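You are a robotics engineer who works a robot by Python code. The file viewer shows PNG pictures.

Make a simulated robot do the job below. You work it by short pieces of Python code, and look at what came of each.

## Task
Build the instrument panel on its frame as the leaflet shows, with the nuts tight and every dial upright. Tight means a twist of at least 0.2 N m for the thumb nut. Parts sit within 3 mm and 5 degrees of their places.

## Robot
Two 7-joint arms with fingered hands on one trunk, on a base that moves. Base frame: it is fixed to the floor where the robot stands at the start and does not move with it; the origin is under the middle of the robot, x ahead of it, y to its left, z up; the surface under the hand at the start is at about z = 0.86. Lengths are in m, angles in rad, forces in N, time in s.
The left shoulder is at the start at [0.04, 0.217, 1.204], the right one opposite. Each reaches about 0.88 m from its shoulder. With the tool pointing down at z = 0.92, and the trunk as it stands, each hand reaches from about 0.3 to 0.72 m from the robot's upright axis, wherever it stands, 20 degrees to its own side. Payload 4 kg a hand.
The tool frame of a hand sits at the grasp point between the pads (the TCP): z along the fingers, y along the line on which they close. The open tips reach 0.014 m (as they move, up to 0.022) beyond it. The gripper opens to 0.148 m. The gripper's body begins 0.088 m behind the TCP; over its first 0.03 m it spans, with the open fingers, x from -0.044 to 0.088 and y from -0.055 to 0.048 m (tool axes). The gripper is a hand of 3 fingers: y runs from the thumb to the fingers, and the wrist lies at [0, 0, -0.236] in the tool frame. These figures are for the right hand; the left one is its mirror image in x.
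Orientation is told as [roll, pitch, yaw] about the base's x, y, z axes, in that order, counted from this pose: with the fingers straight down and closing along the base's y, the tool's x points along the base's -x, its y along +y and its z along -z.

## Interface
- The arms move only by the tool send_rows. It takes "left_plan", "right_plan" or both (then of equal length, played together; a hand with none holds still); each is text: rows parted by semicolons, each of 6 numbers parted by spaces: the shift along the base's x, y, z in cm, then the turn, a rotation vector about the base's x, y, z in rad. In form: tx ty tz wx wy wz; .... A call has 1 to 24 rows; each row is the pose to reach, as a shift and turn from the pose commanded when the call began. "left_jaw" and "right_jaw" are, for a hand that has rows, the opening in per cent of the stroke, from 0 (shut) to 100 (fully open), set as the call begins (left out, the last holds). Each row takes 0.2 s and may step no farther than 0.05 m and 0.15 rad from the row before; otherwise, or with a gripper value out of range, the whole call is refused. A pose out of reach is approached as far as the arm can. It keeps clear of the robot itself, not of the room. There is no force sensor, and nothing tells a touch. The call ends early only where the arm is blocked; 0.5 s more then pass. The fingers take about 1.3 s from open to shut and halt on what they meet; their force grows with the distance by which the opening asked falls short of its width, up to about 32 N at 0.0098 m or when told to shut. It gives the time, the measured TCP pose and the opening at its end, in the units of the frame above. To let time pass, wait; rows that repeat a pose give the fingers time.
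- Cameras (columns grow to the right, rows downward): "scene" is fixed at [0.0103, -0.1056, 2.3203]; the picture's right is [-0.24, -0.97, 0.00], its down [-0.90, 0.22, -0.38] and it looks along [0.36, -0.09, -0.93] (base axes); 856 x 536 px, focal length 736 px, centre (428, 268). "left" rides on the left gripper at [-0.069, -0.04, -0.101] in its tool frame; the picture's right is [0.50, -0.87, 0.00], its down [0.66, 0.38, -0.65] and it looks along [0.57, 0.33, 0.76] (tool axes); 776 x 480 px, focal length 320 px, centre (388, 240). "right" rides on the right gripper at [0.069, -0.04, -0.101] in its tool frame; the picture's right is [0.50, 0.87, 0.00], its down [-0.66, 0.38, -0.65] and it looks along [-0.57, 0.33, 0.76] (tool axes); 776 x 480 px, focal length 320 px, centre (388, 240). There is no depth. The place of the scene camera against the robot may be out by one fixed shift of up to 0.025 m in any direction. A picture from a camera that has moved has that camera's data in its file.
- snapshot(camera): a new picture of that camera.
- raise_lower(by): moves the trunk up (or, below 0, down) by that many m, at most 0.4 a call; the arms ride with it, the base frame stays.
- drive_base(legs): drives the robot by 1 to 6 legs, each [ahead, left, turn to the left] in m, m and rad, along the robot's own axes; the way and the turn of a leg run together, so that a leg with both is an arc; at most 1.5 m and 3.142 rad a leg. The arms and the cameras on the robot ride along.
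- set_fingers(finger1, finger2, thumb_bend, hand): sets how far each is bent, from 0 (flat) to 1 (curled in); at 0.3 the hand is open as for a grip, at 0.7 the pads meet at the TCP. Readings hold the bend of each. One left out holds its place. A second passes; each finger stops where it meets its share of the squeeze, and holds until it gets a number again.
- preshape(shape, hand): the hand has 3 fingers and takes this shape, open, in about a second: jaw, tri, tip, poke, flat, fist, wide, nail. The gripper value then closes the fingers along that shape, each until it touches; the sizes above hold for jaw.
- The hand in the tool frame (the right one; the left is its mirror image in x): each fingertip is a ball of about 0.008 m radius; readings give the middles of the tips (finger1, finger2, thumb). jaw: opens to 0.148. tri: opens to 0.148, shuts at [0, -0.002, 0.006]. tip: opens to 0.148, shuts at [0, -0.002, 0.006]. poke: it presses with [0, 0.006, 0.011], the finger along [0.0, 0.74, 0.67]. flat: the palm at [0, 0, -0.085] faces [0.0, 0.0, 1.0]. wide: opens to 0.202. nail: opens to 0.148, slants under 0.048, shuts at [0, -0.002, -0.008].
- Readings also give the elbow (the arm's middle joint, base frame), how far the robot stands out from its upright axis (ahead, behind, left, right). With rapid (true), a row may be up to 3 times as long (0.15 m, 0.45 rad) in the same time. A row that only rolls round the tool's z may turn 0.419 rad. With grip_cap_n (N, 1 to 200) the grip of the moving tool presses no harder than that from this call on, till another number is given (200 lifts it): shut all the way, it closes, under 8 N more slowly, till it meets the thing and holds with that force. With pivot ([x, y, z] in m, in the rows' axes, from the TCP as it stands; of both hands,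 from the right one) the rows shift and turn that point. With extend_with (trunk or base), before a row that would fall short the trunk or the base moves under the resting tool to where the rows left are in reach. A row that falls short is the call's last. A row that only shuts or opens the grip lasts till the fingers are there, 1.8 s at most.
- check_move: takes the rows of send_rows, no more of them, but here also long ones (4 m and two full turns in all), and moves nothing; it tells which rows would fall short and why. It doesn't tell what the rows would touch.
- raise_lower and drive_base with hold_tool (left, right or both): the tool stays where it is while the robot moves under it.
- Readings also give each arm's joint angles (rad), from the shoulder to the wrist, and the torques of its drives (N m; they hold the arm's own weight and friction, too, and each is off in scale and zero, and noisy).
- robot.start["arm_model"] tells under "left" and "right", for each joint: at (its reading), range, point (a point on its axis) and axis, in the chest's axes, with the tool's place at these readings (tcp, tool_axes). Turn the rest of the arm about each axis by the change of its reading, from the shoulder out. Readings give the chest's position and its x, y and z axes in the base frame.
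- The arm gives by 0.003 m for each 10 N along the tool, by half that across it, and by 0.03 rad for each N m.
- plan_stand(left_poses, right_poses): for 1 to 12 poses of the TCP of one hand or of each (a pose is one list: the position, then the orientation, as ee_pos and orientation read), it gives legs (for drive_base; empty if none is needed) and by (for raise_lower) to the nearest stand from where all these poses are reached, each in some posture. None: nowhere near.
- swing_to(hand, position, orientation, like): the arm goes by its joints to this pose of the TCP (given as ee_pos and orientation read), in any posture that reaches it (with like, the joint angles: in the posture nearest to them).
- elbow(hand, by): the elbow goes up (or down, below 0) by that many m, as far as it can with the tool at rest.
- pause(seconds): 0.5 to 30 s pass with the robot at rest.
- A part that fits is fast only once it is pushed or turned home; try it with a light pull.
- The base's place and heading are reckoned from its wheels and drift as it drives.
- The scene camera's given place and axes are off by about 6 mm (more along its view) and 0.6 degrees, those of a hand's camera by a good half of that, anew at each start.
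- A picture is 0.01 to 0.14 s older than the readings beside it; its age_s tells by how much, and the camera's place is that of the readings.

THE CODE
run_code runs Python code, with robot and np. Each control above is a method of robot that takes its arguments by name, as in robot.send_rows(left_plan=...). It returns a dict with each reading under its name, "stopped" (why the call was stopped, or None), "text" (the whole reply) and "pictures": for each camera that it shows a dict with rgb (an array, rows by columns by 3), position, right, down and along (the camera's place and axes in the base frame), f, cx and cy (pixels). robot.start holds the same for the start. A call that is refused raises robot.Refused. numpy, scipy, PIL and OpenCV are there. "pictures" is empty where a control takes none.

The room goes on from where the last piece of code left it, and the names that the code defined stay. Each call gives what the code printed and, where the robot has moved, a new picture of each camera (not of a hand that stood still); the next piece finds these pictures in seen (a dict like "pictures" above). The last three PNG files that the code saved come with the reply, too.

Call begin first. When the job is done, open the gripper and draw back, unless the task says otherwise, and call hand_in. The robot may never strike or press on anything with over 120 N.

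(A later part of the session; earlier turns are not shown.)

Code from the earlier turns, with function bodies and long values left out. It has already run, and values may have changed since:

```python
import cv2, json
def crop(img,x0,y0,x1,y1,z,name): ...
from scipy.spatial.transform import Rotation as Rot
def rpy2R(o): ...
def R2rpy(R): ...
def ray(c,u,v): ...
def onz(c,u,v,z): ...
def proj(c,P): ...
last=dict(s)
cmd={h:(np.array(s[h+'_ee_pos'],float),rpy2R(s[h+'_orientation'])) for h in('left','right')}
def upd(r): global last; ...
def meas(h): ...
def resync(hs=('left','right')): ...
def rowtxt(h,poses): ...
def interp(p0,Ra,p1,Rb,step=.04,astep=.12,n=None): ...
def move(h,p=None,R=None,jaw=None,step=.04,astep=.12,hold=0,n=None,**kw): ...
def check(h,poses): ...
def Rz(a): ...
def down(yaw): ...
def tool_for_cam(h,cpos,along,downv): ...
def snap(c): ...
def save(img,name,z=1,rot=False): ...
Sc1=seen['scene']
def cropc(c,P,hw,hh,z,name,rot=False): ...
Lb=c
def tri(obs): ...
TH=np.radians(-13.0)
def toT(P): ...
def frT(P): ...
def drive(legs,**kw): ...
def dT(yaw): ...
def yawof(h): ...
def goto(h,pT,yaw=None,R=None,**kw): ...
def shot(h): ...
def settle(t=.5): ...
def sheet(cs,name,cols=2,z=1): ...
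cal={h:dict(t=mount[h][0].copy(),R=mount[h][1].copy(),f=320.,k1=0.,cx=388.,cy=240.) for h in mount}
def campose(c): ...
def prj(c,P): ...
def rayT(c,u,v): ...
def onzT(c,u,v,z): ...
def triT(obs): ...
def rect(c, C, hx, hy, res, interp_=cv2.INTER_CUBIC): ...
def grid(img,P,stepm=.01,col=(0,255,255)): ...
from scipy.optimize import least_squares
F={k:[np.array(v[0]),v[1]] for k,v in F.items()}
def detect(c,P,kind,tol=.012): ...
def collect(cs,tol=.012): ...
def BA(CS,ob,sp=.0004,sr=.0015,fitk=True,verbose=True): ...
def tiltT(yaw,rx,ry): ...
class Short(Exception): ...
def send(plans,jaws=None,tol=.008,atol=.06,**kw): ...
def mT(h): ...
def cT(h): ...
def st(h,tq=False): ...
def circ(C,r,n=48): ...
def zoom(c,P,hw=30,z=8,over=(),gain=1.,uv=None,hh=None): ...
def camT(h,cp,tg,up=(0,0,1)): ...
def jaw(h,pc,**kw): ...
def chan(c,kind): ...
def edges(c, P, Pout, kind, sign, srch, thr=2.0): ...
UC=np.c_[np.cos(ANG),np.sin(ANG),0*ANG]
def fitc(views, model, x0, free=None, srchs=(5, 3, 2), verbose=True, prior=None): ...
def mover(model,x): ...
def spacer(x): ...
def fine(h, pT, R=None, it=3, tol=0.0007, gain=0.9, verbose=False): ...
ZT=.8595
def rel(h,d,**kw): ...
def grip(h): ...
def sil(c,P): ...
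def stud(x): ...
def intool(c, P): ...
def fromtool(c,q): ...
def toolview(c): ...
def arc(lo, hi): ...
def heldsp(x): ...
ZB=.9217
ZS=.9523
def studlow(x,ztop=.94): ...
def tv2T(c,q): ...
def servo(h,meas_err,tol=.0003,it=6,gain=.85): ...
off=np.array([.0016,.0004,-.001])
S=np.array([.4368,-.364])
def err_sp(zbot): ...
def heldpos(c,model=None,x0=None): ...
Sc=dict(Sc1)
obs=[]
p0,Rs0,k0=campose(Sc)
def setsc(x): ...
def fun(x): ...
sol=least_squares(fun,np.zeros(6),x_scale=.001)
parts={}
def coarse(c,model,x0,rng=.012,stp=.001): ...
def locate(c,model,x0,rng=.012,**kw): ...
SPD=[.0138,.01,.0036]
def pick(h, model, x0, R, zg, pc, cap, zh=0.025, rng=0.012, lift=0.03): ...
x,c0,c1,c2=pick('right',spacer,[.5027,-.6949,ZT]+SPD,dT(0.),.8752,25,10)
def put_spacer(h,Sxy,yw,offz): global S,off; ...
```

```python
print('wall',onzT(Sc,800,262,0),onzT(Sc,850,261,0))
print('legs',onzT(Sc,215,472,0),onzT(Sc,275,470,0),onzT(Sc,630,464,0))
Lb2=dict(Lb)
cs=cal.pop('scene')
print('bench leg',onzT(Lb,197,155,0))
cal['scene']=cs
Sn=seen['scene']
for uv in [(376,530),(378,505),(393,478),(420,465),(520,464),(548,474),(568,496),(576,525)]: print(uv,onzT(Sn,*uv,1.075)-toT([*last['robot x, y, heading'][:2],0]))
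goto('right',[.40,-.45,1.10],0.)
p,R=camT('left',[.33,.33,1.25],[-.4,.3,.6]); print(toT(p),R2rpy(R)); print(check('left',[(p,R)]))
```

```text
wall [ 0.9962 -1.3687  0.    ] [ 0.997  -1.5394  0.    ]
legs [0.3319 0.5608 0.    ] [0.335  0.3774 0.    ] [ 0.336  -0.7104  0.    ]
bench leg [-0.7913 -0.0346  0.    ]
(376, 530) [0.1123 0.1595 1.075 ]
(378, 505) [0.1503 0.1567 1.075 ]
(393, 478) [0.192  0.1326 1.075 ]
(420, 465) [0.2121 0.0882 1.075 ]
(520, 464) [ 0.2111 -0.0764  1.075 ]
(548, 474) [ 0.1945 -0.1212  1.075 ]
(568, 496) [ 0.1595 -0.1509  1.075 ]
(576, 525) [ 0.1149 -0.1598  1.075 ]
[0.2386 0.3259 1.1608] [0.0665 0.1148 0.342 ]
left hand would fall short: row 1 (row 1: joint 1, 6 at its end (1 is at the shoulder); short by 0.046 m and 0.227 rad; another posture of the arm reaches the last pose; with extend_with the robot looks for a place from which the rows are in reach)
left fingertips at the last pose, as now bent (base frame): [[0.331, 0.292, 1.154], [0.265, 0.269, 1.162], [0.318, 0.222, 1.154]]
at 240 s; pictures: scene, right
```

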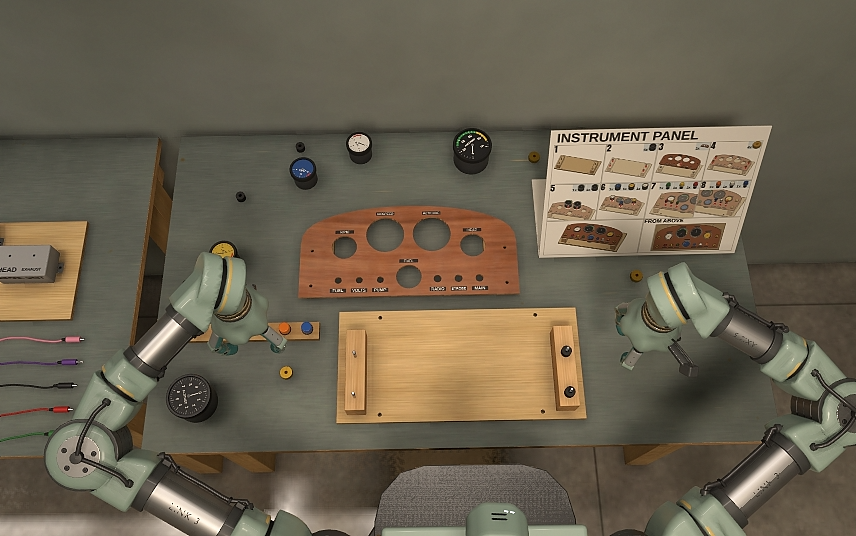

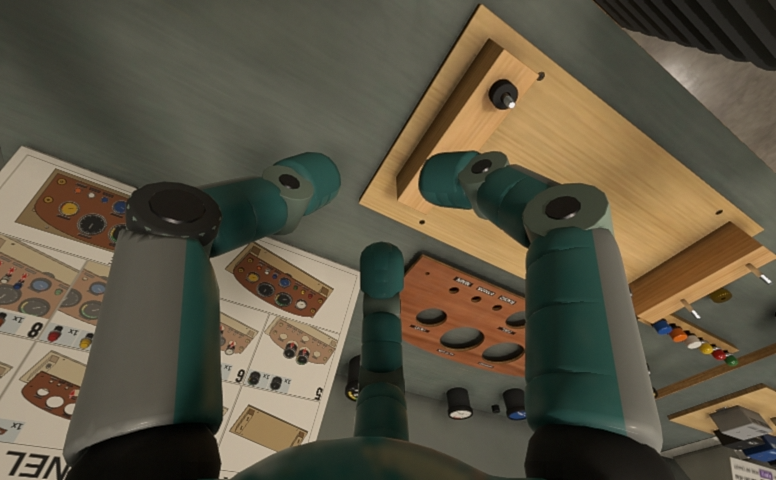

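```python
goto('left',[.42,.02,1.13],1.6,jaw=60); goto('right',[.45,-.45,1.10],0.5); print(last['stands out'])
def baseT():
    b=last['robot x, y, heading']; return np.r_[toT([b[0],b[1],0])[:2],b[2]-TH]
def drive_to(X,Y,order=None):
    b=baseT(); d=Rz(-b[2])@np.r_[X-b[0],Y-b[1],0]; return drive([[d[0],d[1],0]])
def turn_to(a): return drive([[0,0,a-baseT()[2]]])
turn_to(np.pi/2); drive_to(.04,.03); print(last['stands out']); st('right'); st('left')
```

```text
[0.515, 0.276, 0.501, 0.558]
base [-0.0453, -0.1596, 1.364] T [-0.0082 -0.1657] 91.1514432558443
base [0.0507, 0.0177, 1.358] T [0.0454 0.0287] 90.8076685787658
[0.513, 0.276, 0.501, 0.558]
right T [0.3178 0.4879 1.0999] yaw 2.092 err mm [0. 0. 0.] mrad [0. 0. 0.] w 0.0387 q [1.876, 0.925, -1.567, 1.866, -2.082, 2.176, 1.271]
left T [-0.151   0.4488  1.1327] yaw 3.188 err mm [0. 0. 0.] mrad [0. 0. 0.] w 0.0879 q [2.007, 0.73, -1.611, 1.958, -1.876, 2.072, 0.571]
at 251 s; pictures: scene, right, left
```

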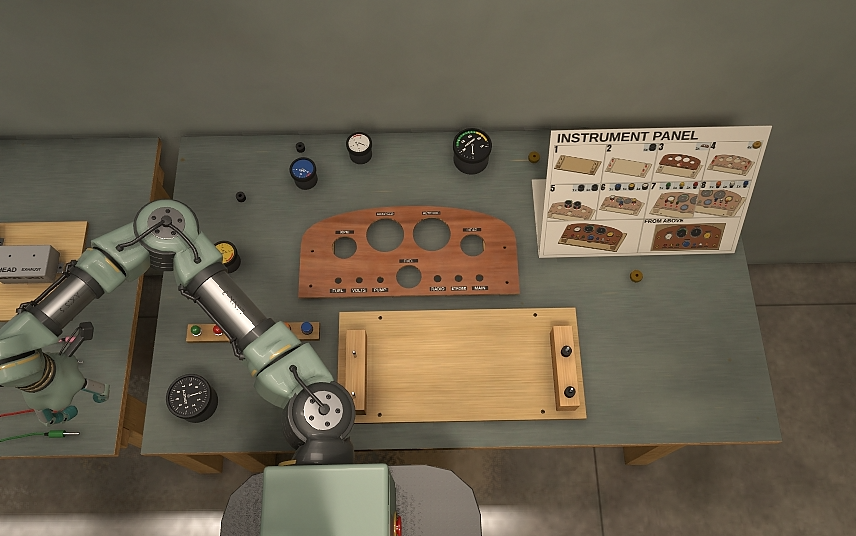

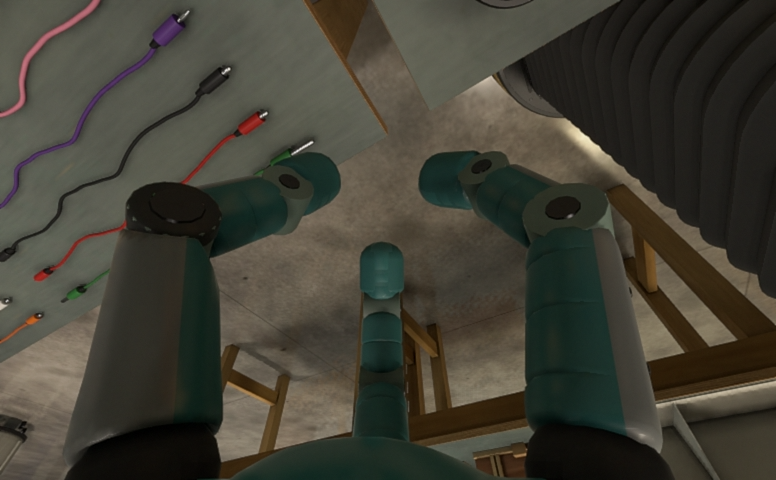

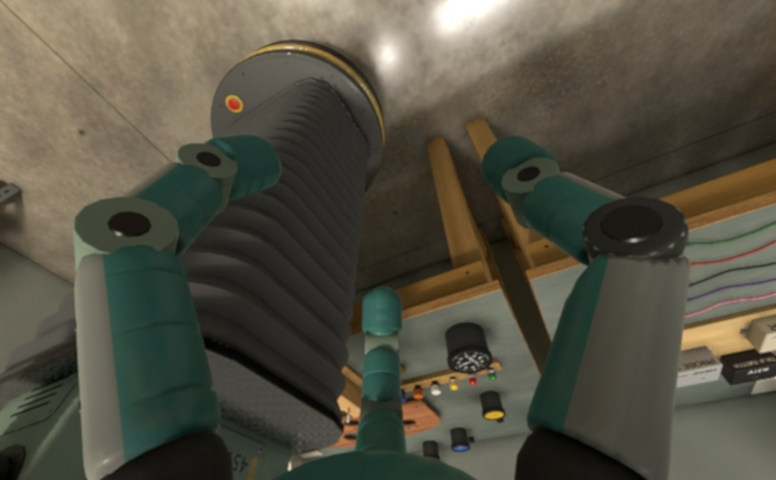

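```python
for uv in [(390,465),(425,464)]: print(onzT(seen['scene'],*uv,1.075))
drive_to(.08,.03)
goto('right',[.60,.40,1.08],1.2); 
goto('right',[.78,.28,1.03],0.,hold=1); st('right'); V=[shot('right')]
goto('right',[.83,.22,1.0],-.6,hold=1); st('right'); V.append(shot('right'))
goto('right',[.83,.18,1.0],-1.3,hold=1); st('right'); V.append(shot('right'))
sheet(V,'a.png')
```

```text
[ 0.2063 -0.0308  1.075 ]
[ 0.207  -0.0884  1.075 ]
base [0.0839, 0.0122, 1.359] T [0.079  0.0308] 90.86496435827888
right T [0.7762 0.2812 1.0306] yaw -0.001 err mm [-3.8  1.2  0.6] mrad [-4.  3. -1.] w 0.0387 q [1.943, 1.787, -1.642, 1.447, -2.566, 2.351, 1.929]
right T [0.8269 0.2187 1.0002] yaw -0.596 err mm [-3.1 -1.3  0.2] mrad [-6.  2.  4.] w 0.0387 q [1.784, 1.871, -1.567, 1.297, -2.461, 2.19, 2.402]
right T [0.8273 0.1803 1.0009] yaw -1.295 err mm [-2.7  0.3  0.9] mrad [-0.  8.  5.] w 0.0387 q [1.902, 1.962, -1.593, 1.347, -2.594, 2.297, 2.979]
at 261 s; pictures: scene, right, left, a.png
```

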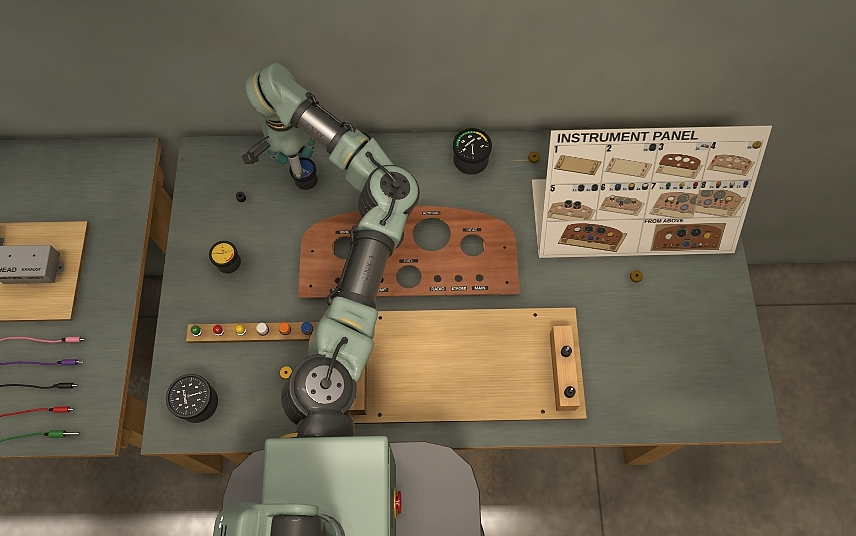

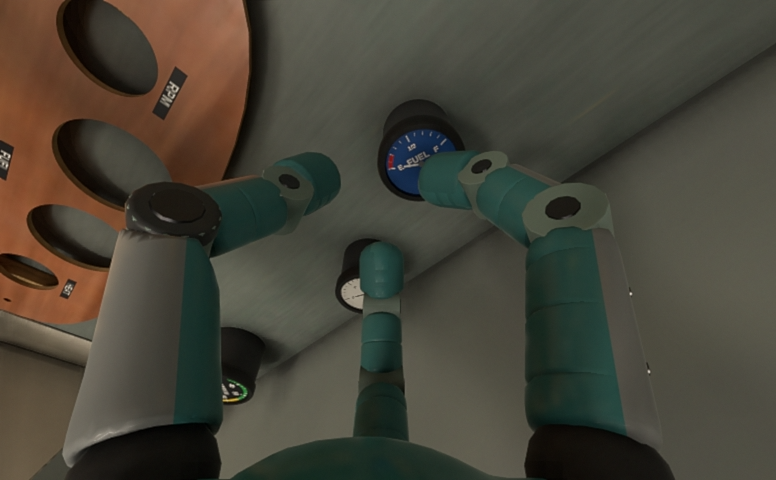

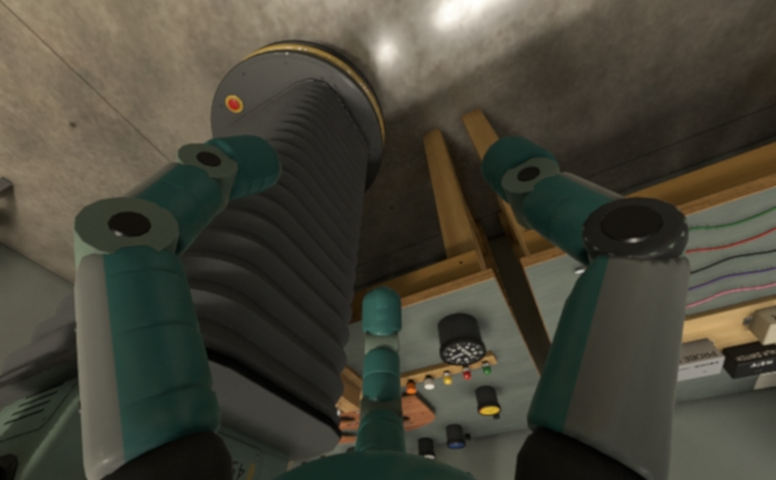

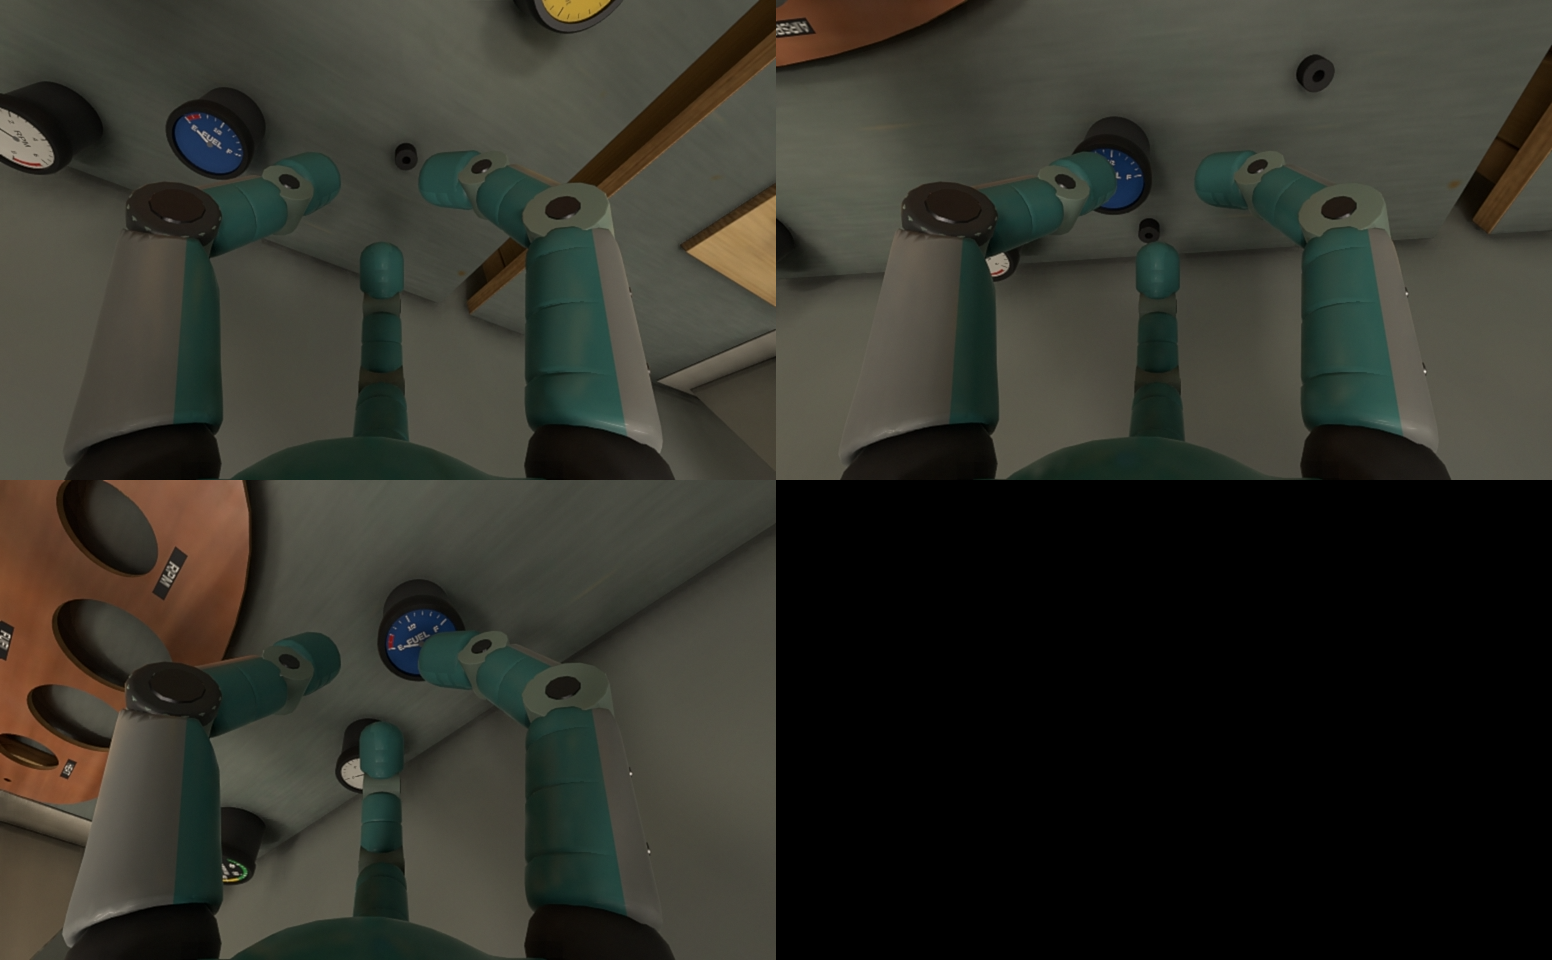

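```python
V=[]
for pT,yw in [([.85,.17,.98],-1.0),([.84,.17,.98],-.2),([.83,.17,.98],.6),([.80,.17,.985],-.5)]:
    goto('right',pT,yw,jaw=65,hold=2); V.append(shot('right'))
st('right')
sheet([zoom(c,[.856,.169,.9],80,5,gain=1.7) for c in V],'a.png',2)
```

```text
right T [0.7961 0.1695 0.9865] yaw -0.501 err mm [-3.9 -0.5  1.5] mrad [-9. -1. -1.] w 0.0945 q [1.737, 2.039, -1.545, 1.524, -2.417, 2.173, 2.375]
at 269 s; pictures: scene, right, a.png
```

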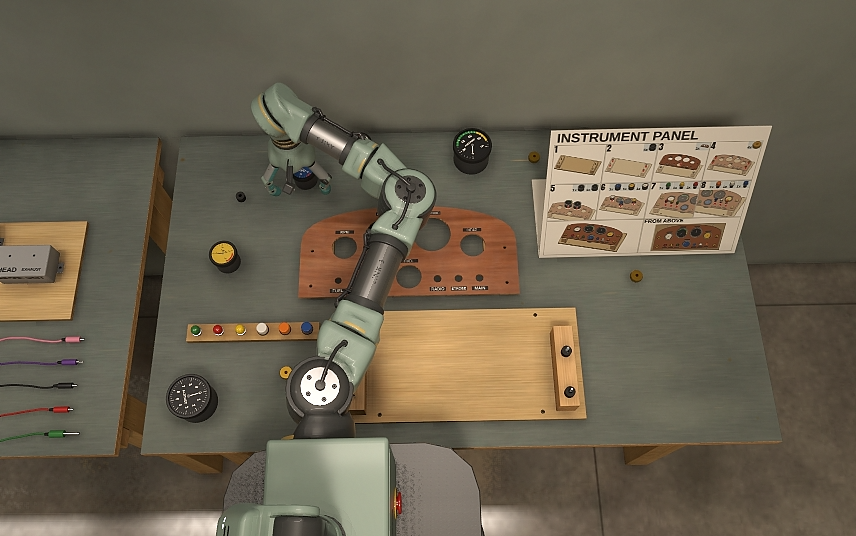

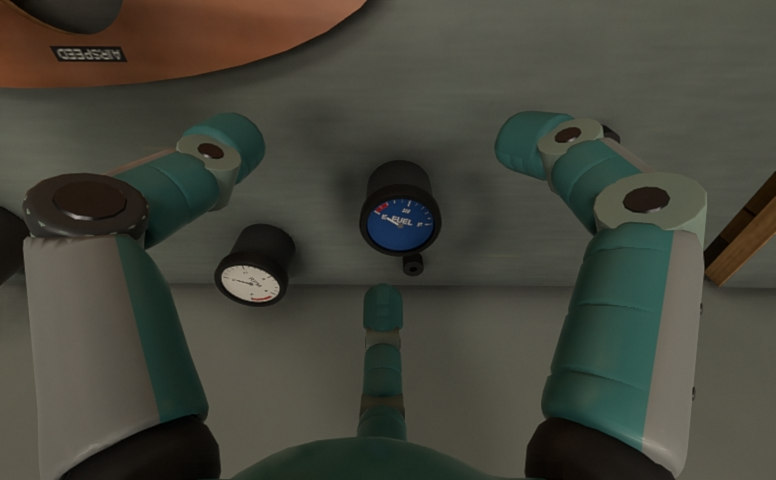

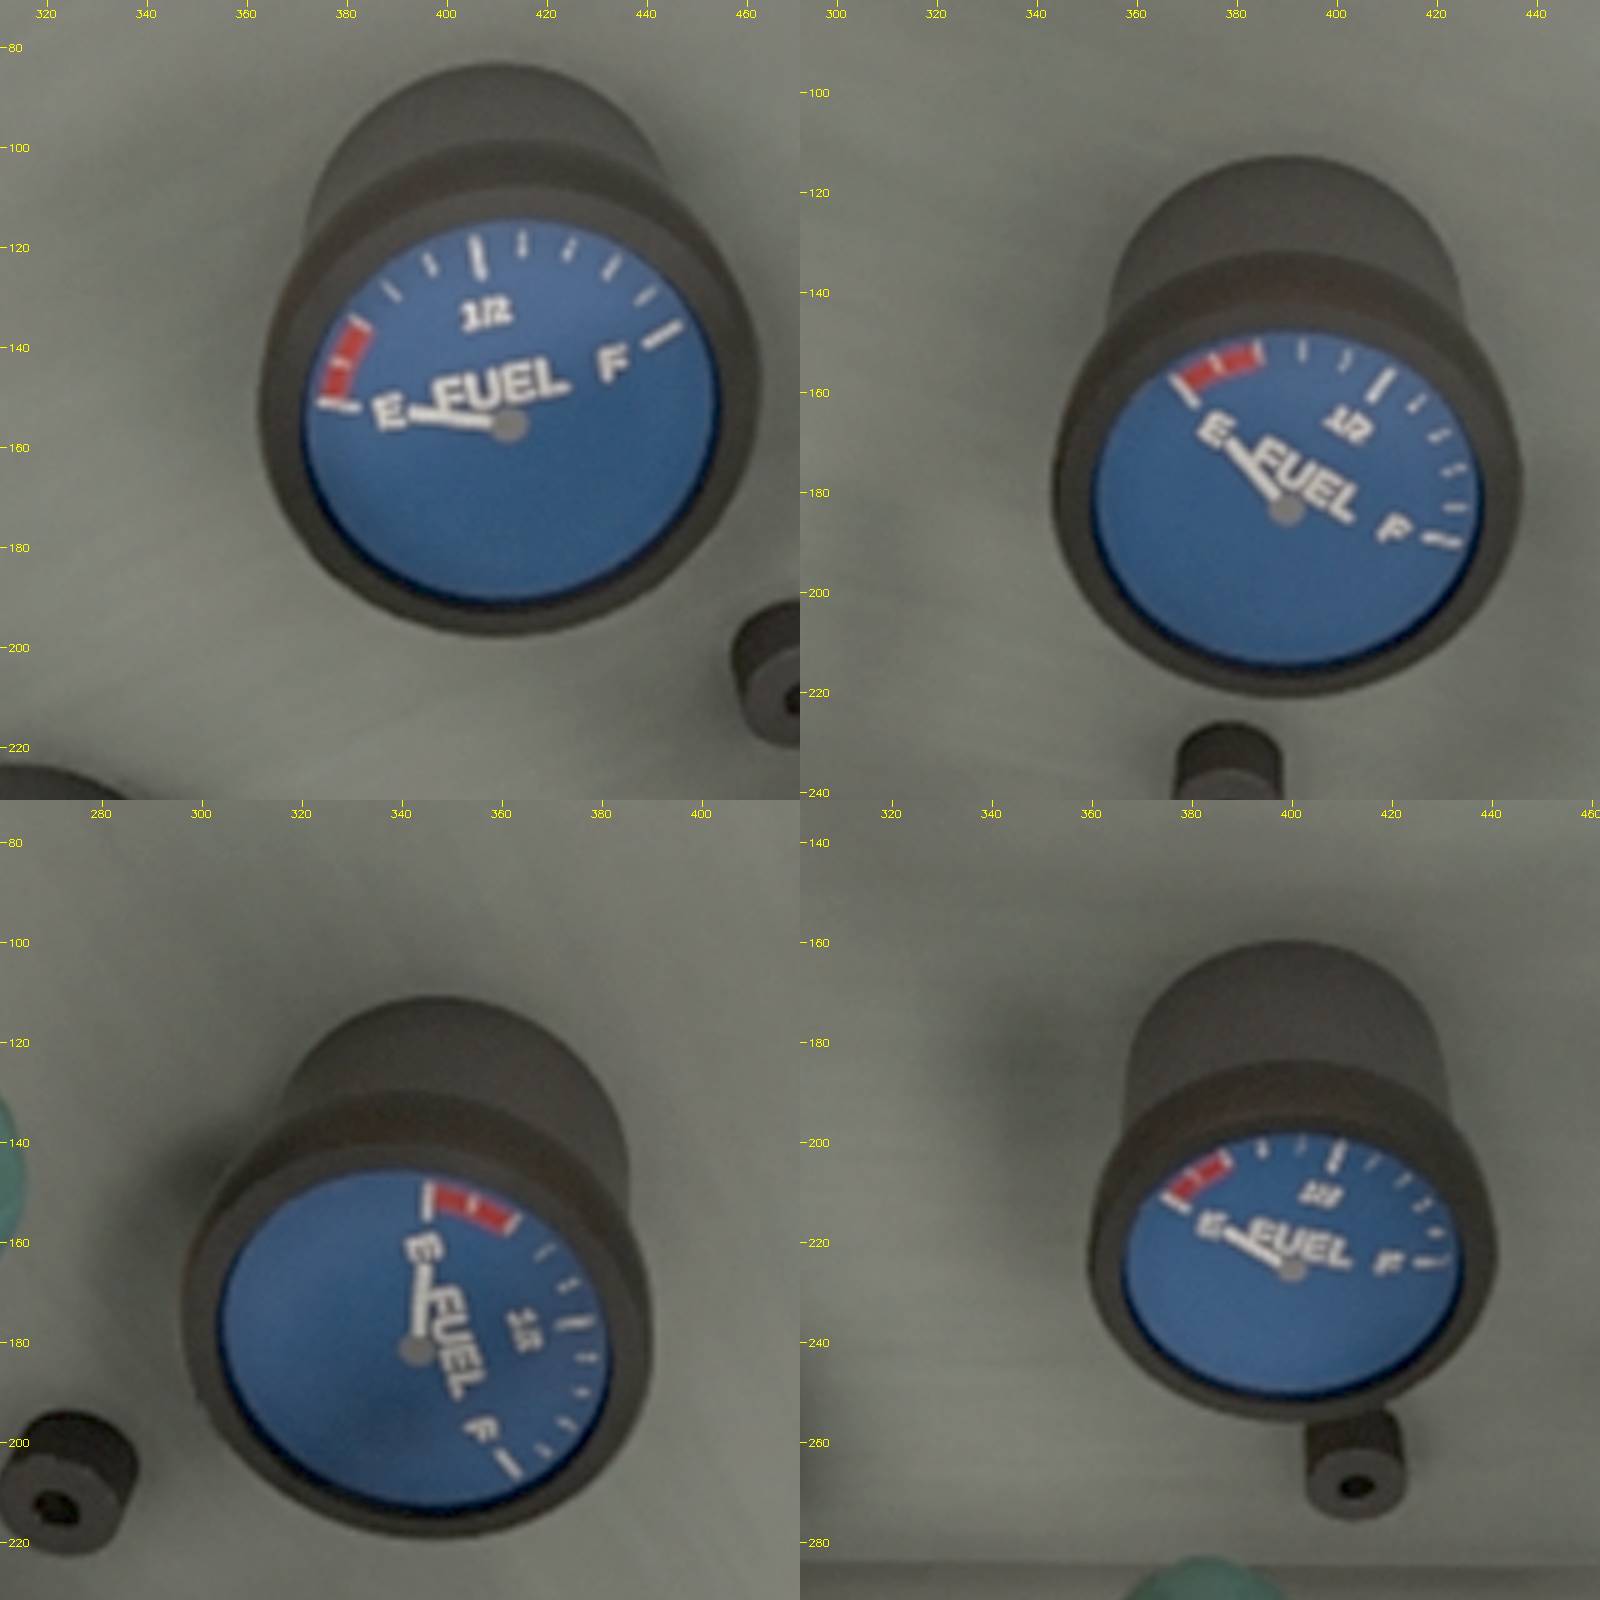

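```python
P,e=triT([(V[0],412,155.5),(V[1],390,183.5),(V[2],343.3,181.3),(V[3],400,225.3)]); print('hub',P,e)
def gauge(x): # x,y,z0,H,rbody,rbez,hbez
    return [([x[0],x[1],x[2]+x[3]],x[5],'g',1,arc(-1.1,-.05)),([x[0],x[1],x[2]],x[4],'g',1,arc(.5,1.1)),([x[0],x[1],x[2]+x[3]-x[6]],x[5],'g',1,arc(.1,1.1))]
x=fitc(V,gauge,[P[0],P[1],ZT,P[2]-ZT,.026,.03,.01],srchs=(6,4,2,2)); gB=x
sheet([zoom(c,[x[0],x[1],.9],70,4,mover(gauge,x),gain=1.7) for c in V],'a.png',2)
P,e=triT([(V[2],271,213),(V[3],412.7,269)]); print('sp1',P,e)
```

```text
hub [0.8595 0.1815 0.9116] [[ 1.1648  0.4536]
 [ 0.2252 -1.1228]
 [ 0.5878 -0.714 ]
 [-0.5071  1.0198]]
fit [0.8602 0.1818 0.8585 0.0538 0.0246 0.0281 0.0119] n 284 med 0.57 in 0.61
sp1 [0.9405 0.1988 0.8751] [[ 0.0293 -0.2647]
 [ 0.0977  0.183 ]]
at 269 s; pictures: a.png
```

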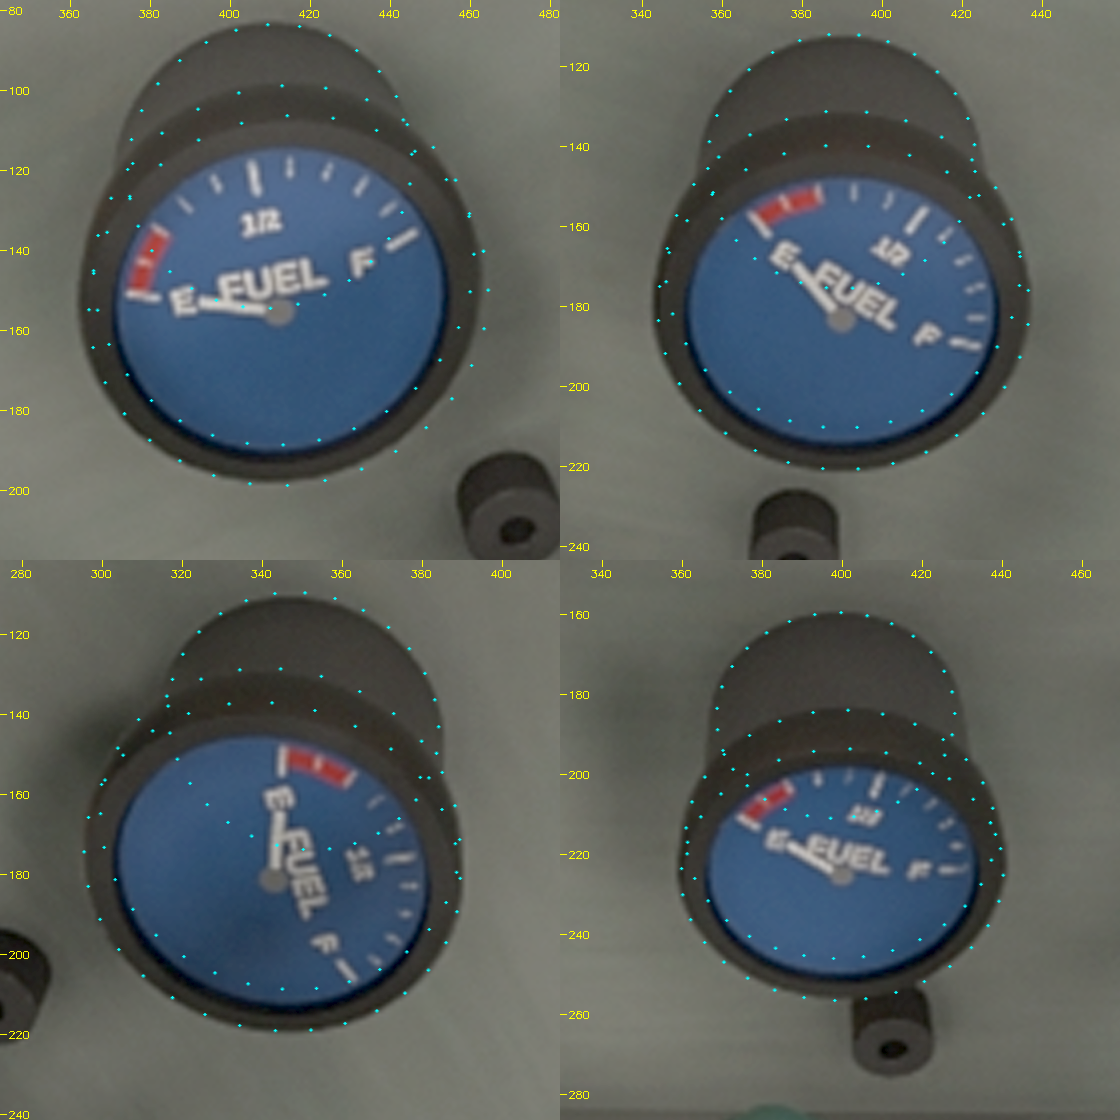

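```python
GS=[.0535,.0246,.028,.012]
yw=-.9
goto('right',[.86,.182,.97],yw,jaw=55,hold=1)
x,c0,c1,c2=pick('right',gauge,[.860,.182,.859]+GS,dT(yw),.859+.0535-.005+.006,52,15,zh=.03,lift=.03)
st('right',1)
```

```text
fit [0.8583 0.1822 0.859  0.0535 0.0246 0.028  0.012 ] n 72 med 0.12 in 0.92
fit [0.8597 0.1808 0.859  0.0535 0.0246 0.028  0.012 ] n 71 med 0.17 in 0.94
fine [ 0.55    0.6887 -0.2   ]
right w 0.0537 bend [0.56, 0.56, 0.56] tips [[0.0304, 0.0176, 0.0043], [-0.0292, 0.0162, 0.0052], [-0.0002, -0.0332, 0.0054]]
right w 0.0537 bend [0.56, 0.56, 0.56] tips [[0.0304, 0.0176, 0.0043], [-0.0292, 0.0162, 0.0052], [-0.0002, -0.0332, 0.0054]]
right T [0.8595 0.179  0.9444] yaw -0.900 err mm [-2.8 -2.1  1. ] mrad [-5.  4. -1.] w 0.0537 q [1.869, 1.915, -1.737, 1.162, -2.37, 2.002, 2.648] tq [-1.06, -6.23, 6.88, 1.08, 0.12, -0.08, -0.02]
at 279 s; pictures: scene, right, pick.png
```

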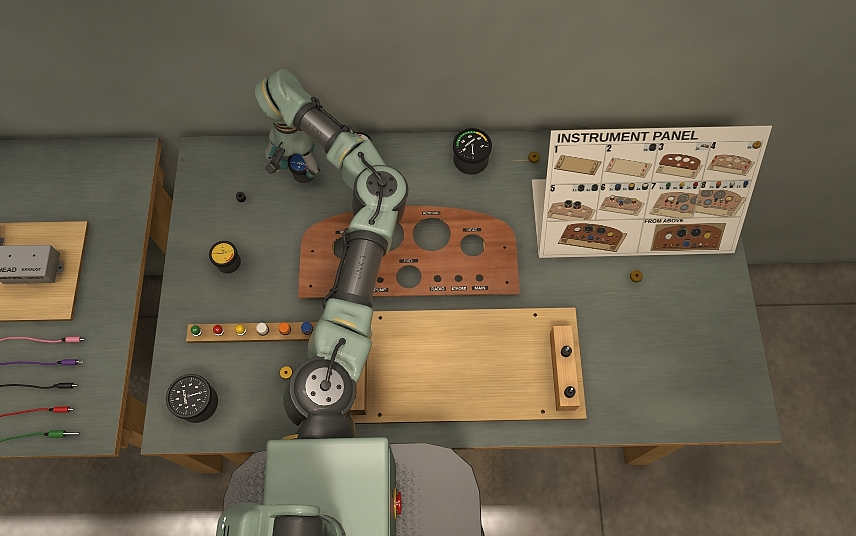

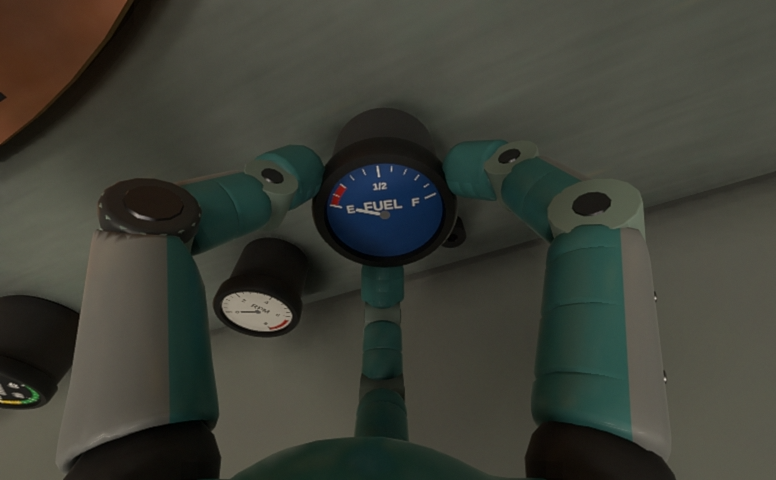

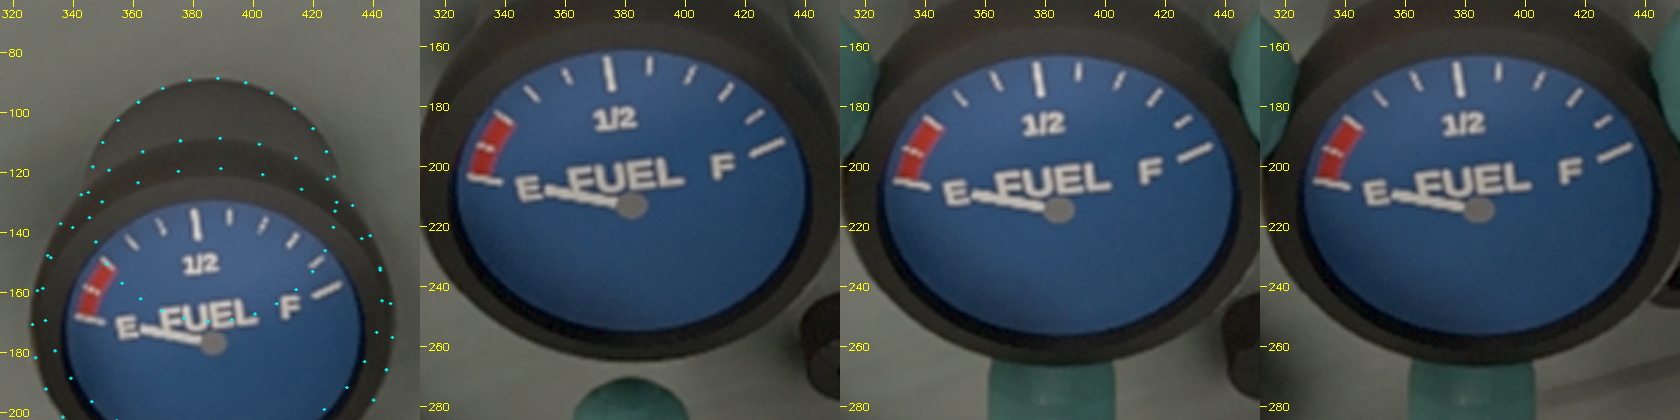

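```python
def goyaw(h,pT,yaw,**kw):
    # straight path with yaw interpolated without wrapping (uses tracked yaw YW)
    y0=YW[h]; p0=cT(h); pT=np.array(pT,float)
    n=max(1,int(np.ceil(np.linalg.norm(pT-p0)/kw.pop('step',.04))),int(np.ceil(abs(yaw-y0)/kw.pop('astep',.12))))
    R0_=cmd[h][1]; res=Rot.from_matrix(R0_@dT(y0).T).as_rotvec(); assert np.linalg.norm(res)<.5
    n=max(n,int(np.ceil((abs(yaw-y0)+np.linalg.norm(res))/.14)))
    ps=[(frT(p0+(pT-p0)*i/n),Rot.from_rotvec(res*(1-i/n)).as_matrix()@dT(y0+(yaw-y0)*i/n)) for i in range(1,n+1)]
    ps+=[ps[-1]]*kw.pop('hold',0); YW[h]=yaw
    return send({h:ps},{h:kw.pop('jaw',None)},**kw)
YW={'right':-.9,'left':3.188}
def setdown(h,xy,zg,pc,R=None,lift=.06):
    tg=np.array([xy[0],xy[1],zg+.012]); move(h,frT(tg),R,step=.015,hold=1); fine(h,tg,R,it=2,tol=.001)
    rel(h,[0,0,zg+.0003-mT(h)[0][2]],step=.004,hold=2); st(h,1); c0=shot(h)
    jaw(h,pc); c1=shot(h); rel(h,[0,0,lift],step=.015); c2=shot(h)
    sheet([zoom(c,None,90,3,uv=(382,190),gain=1.5) for c in(c0,c1,c2)],'down.png',3)
goto('right',[.80,.20,1.0],-.9)
goyaw('right',[.68,.23,1.0],2.52); st('right')
goto('right',[.60,.245,1.0],2.52)
setdown('right',[.60,.245],.9135,50,dT(2.52))
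```

```text
right T [0.6768 0.2296 1.0013] yaw 2.524 err mm [-3.2 -0.4  1.3] mrad [4. 2. 4.] w 0.0537 q [1.333, 2.03, -1.339, 1.969, -2.061, 1.869, -0.01]
right T [0.6001 0.2465 0.913 ] yaw 2.523 err mm [-3.6 -0.4  0.5] mrad [ 5. -1.  6.] w 0.0535 q [1.4, 1.943, -1.662, 2.204, -2.143, 1.581, 0.442] tq [0.61, 2.51, 6.18, 1.09, 0.16, -0.24, 0.06]
at 295 s; pictures: scene, right, down.png
```

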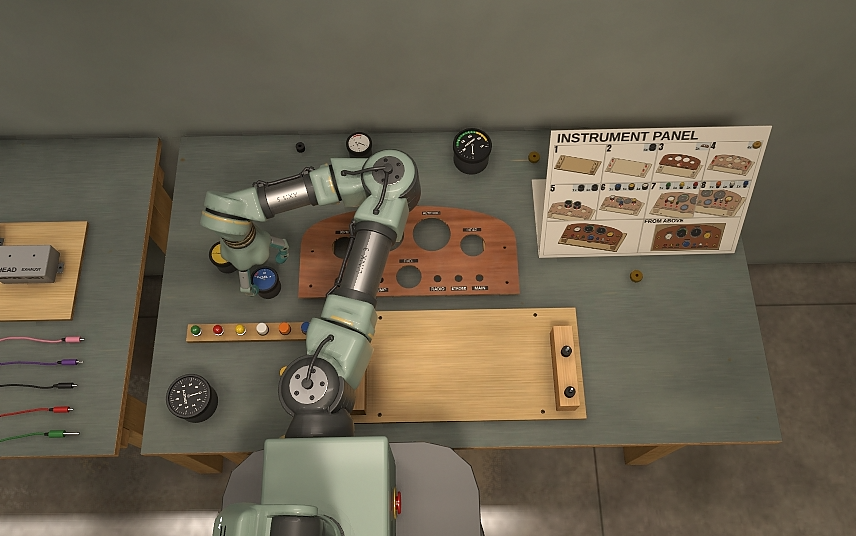

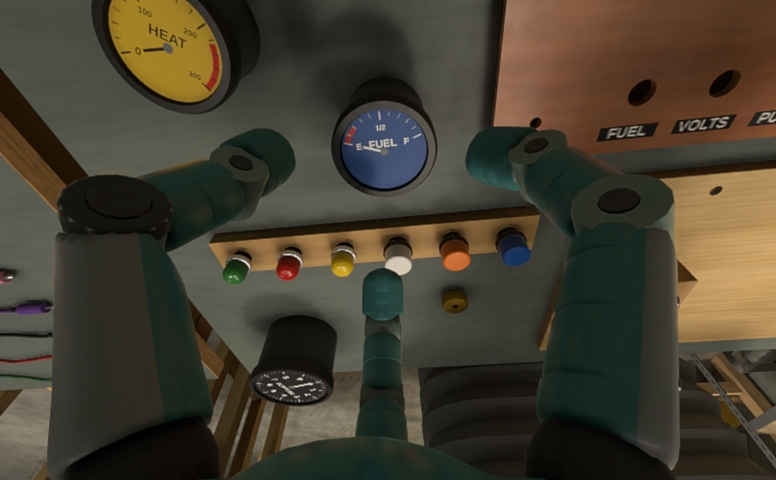

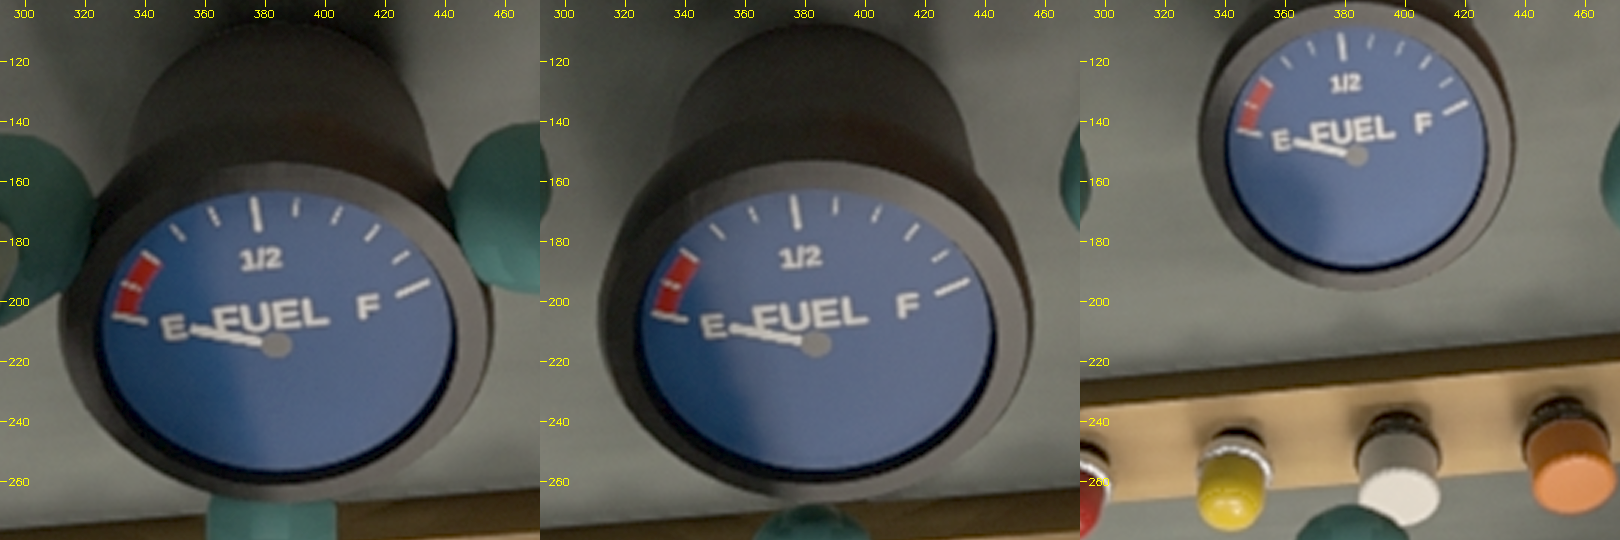

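```python
goto('right',[.62,.24,1.0],2.52); goyaw('right',[.80,.22,.99],np.radians(30),jaw=22)
Rt=tiltT(np.radians(30),0,-np.radians(8)); print(toT(Rt[:,2]))
print(check('right',[(frT([.90,.199,.95]),Rt),(frT([.94,.199,.92]),Rt),(frT([.943,.199,.876]),Rt)]))
goto('right',[.895,.199,.94],R=Rt,step=.02,hold=1); st('right'); print(last['chest position'],last['right_elbow'])
c=shot('right'); x=locate(c,spacer,[.9405,.199,ZT]+SPD)
save(zoom(c,x[:3],60,5,mover(spacer,x),gain=1.6),'a.png')
```

```text
[ 0.1392 -0.     -0.9903]
every row is in reach
right fingertips at the last pose, as now bent (base frame): [[0.938, -0.013, 0.867], [0.978, 0.0, 0.872], [0.969, -0.041, 0.872]]
right T [0.892  0.1987 0.9417] yaw 0.528 err mm [-3.  -0.3  1.7] mrad [-2.  1. -0.] w 0.0318 q [1.621, 1.857, -1.703, 1.133, -2.164, 1.676, 1.419]
[0.0857, 0.0145, 1.2059] [0.637, -0.1412, 1.1972]
fit [0.9318 0.1885 0.8595 0.0138 0.01   0.0036] n 51 med 0.89 in 0.39
at 301 s; pictures: scene, right, a.png
```

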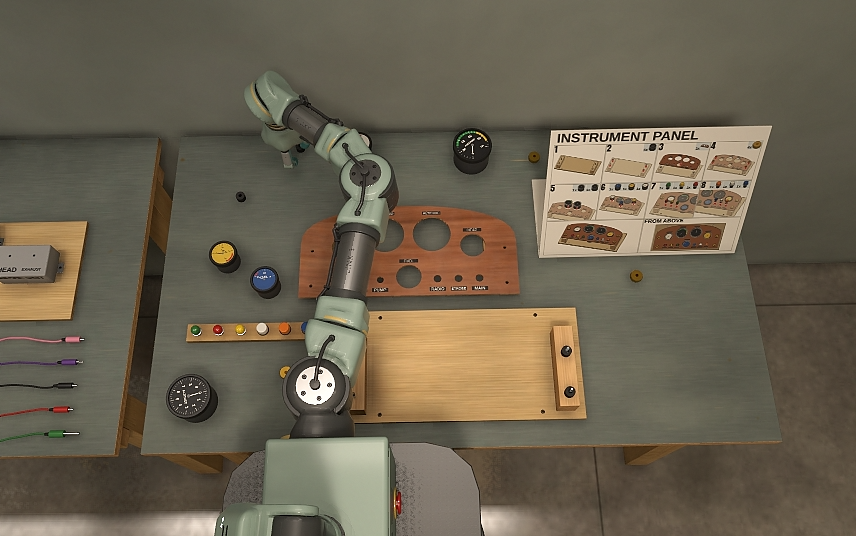

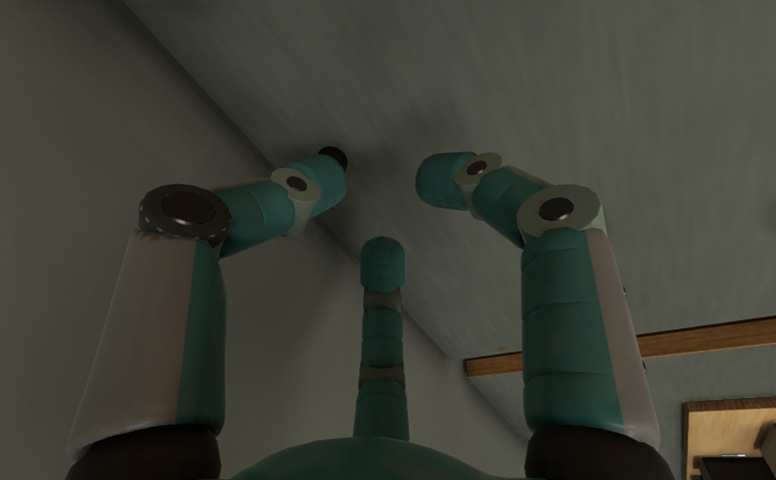

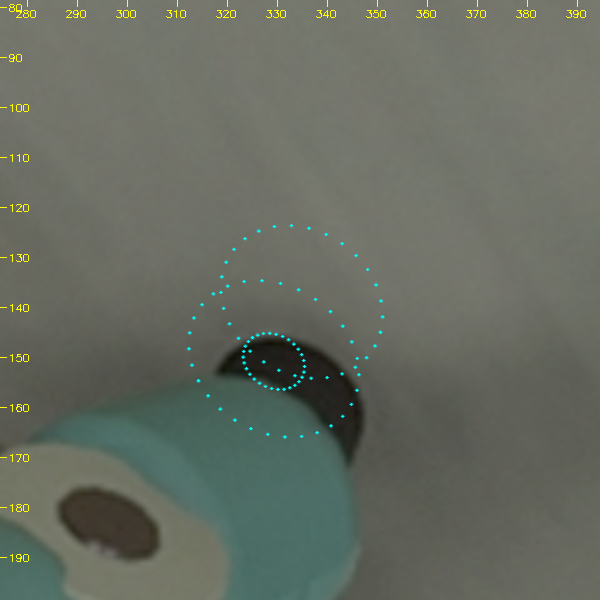

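```python
print(onzT(c,125,5,ZT),onzT(c,262,160,ZT),onzT(c,448,357,ZT))
goto('right',[.932,.199,.91],R=Rt,step=.01,hold=1); st('right',1)
c=shot('right'); x=locate(c,spacer,[.9425,.199,ZT]+SPD,.008)
save(zoom(c,x[:3],60,5,mover(spacer,x),gain=1.6),'a.png')
```

```text
[0.9834 0.083  0.8595] [0.9852 0.178  0.8595] [0.9773 0.4728 0.8595]
right T [0.9293 0.1985 0.9105] yaw 0.528 err mm [-2.7 -0.5  0.5] mrad [-2.  1. -0.] w 0.0318 q [1.655, 1.735, -1.871, 0.824, -1.974, 1.538, 1.283] tq [1.12, -1.93, 5.0, -0.02, 0.03, -0.31, 0.06]
fit [0.9417 0.1999 0.8595 0.0138 0.01   0.0036] n 117 med 0.17 in 0.97
at 303 s; pictures: scene, right, a.png
```

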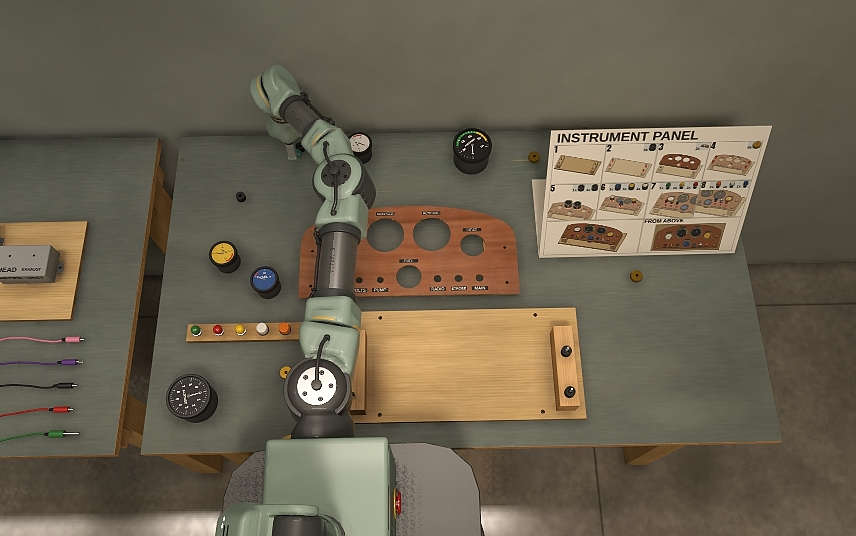

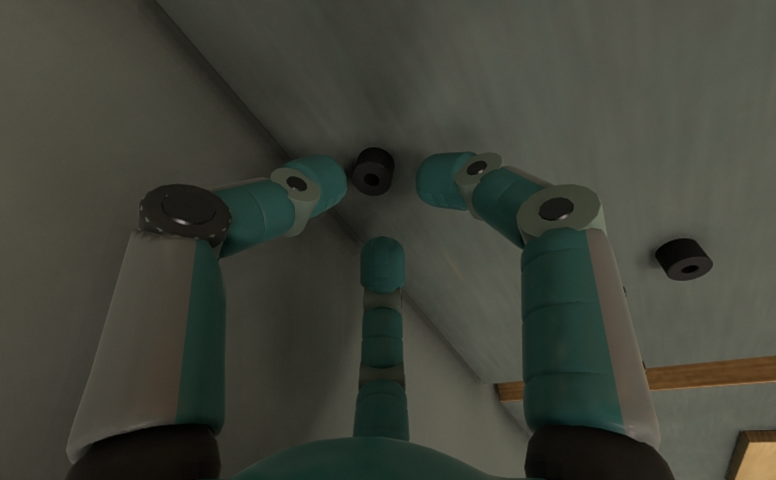

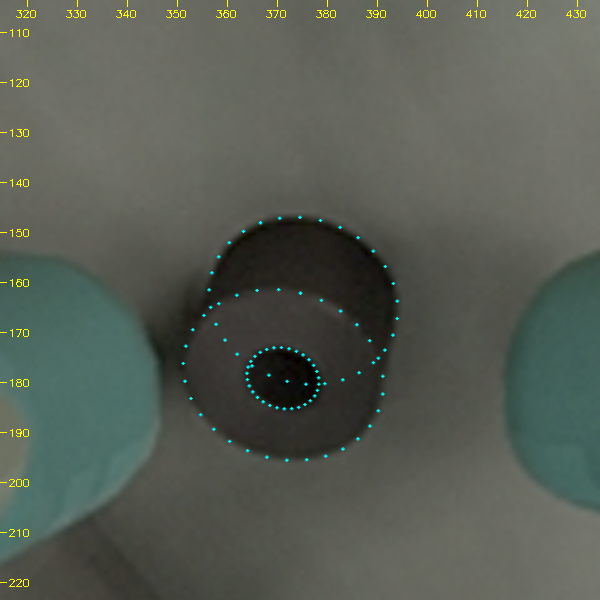

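```python
Rt=tiltT(np.radians(30),0,-np.radians(7))
tg=np.array([.9410,.1999,.8765])
move('right',cmd['right'][0]+frT(tg+[-.002,0,.02]-mT('right')[0]),Rt,step=.006,hold=1); st('right',1)
print(fine('right',tg+[-.001,0,.018],it=2)*1e3)
rel('right',tg-mT('right')[0],step=.005,hold=1); print(fine('right',tg,it=2)*1e3); st('right',1)
c0=shot('right'); jaw('right',0,grip_cap_n=10); settle(); c1=shot('right'); grip('right')
rel('right',[-.004,0,.02],step=.006); c2=shot('right'); grip('right')
sheet([zoom(c,None,70,4,uv=(382,205),gain=1.8) for c in(c0,c1,c2)],'a.png',3)
```

```text
right T [0.9385 0.2008 0.8957] yaw 0.527 err mm [-3.2  0.4 -0.3] mrad [-4. -5. -1.] w 0.0318 q [1.658, 1.653, -2.033, 0.654, -1.768, 1.461, 1.204] tq [1.28, -1.52, 4.1, -0.57, 0.01, -0.26, 0.07]
[-0.1134 -1.1783  0.9   ]
[-0.0642  0.5008  0.2   ]
right T [0.9409 0.2004 0.8767] yaw 0.526 err mm [-3.7  1.   0.4] mrad [-4. -0. -1.] w 0.032 q [1.592, 1.593, -2.19, 0.569, -1.499, 1.361, 1.168] tq [1.02, 0.13, 2.83, -1.37, -0.1, -0.43, 0.0]
right w 0.0157 bend [0.66, 0.67, 0.66] tips [[0.0145, 0.0095, 0.0057], [-0.0116, 0.0071, 0.0053], [-0.0004, -0.0139, 0.005]]
right w 0.0157 bend [0.66, 0.67, 0.66] tips [[0.0145, 0.0095, 0.0057], [-0.0116, 0.0071, 0.0053], [-0.0004, -0.0139, 0.005]]
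at 311 s; pictures: scene, right, a.png
```

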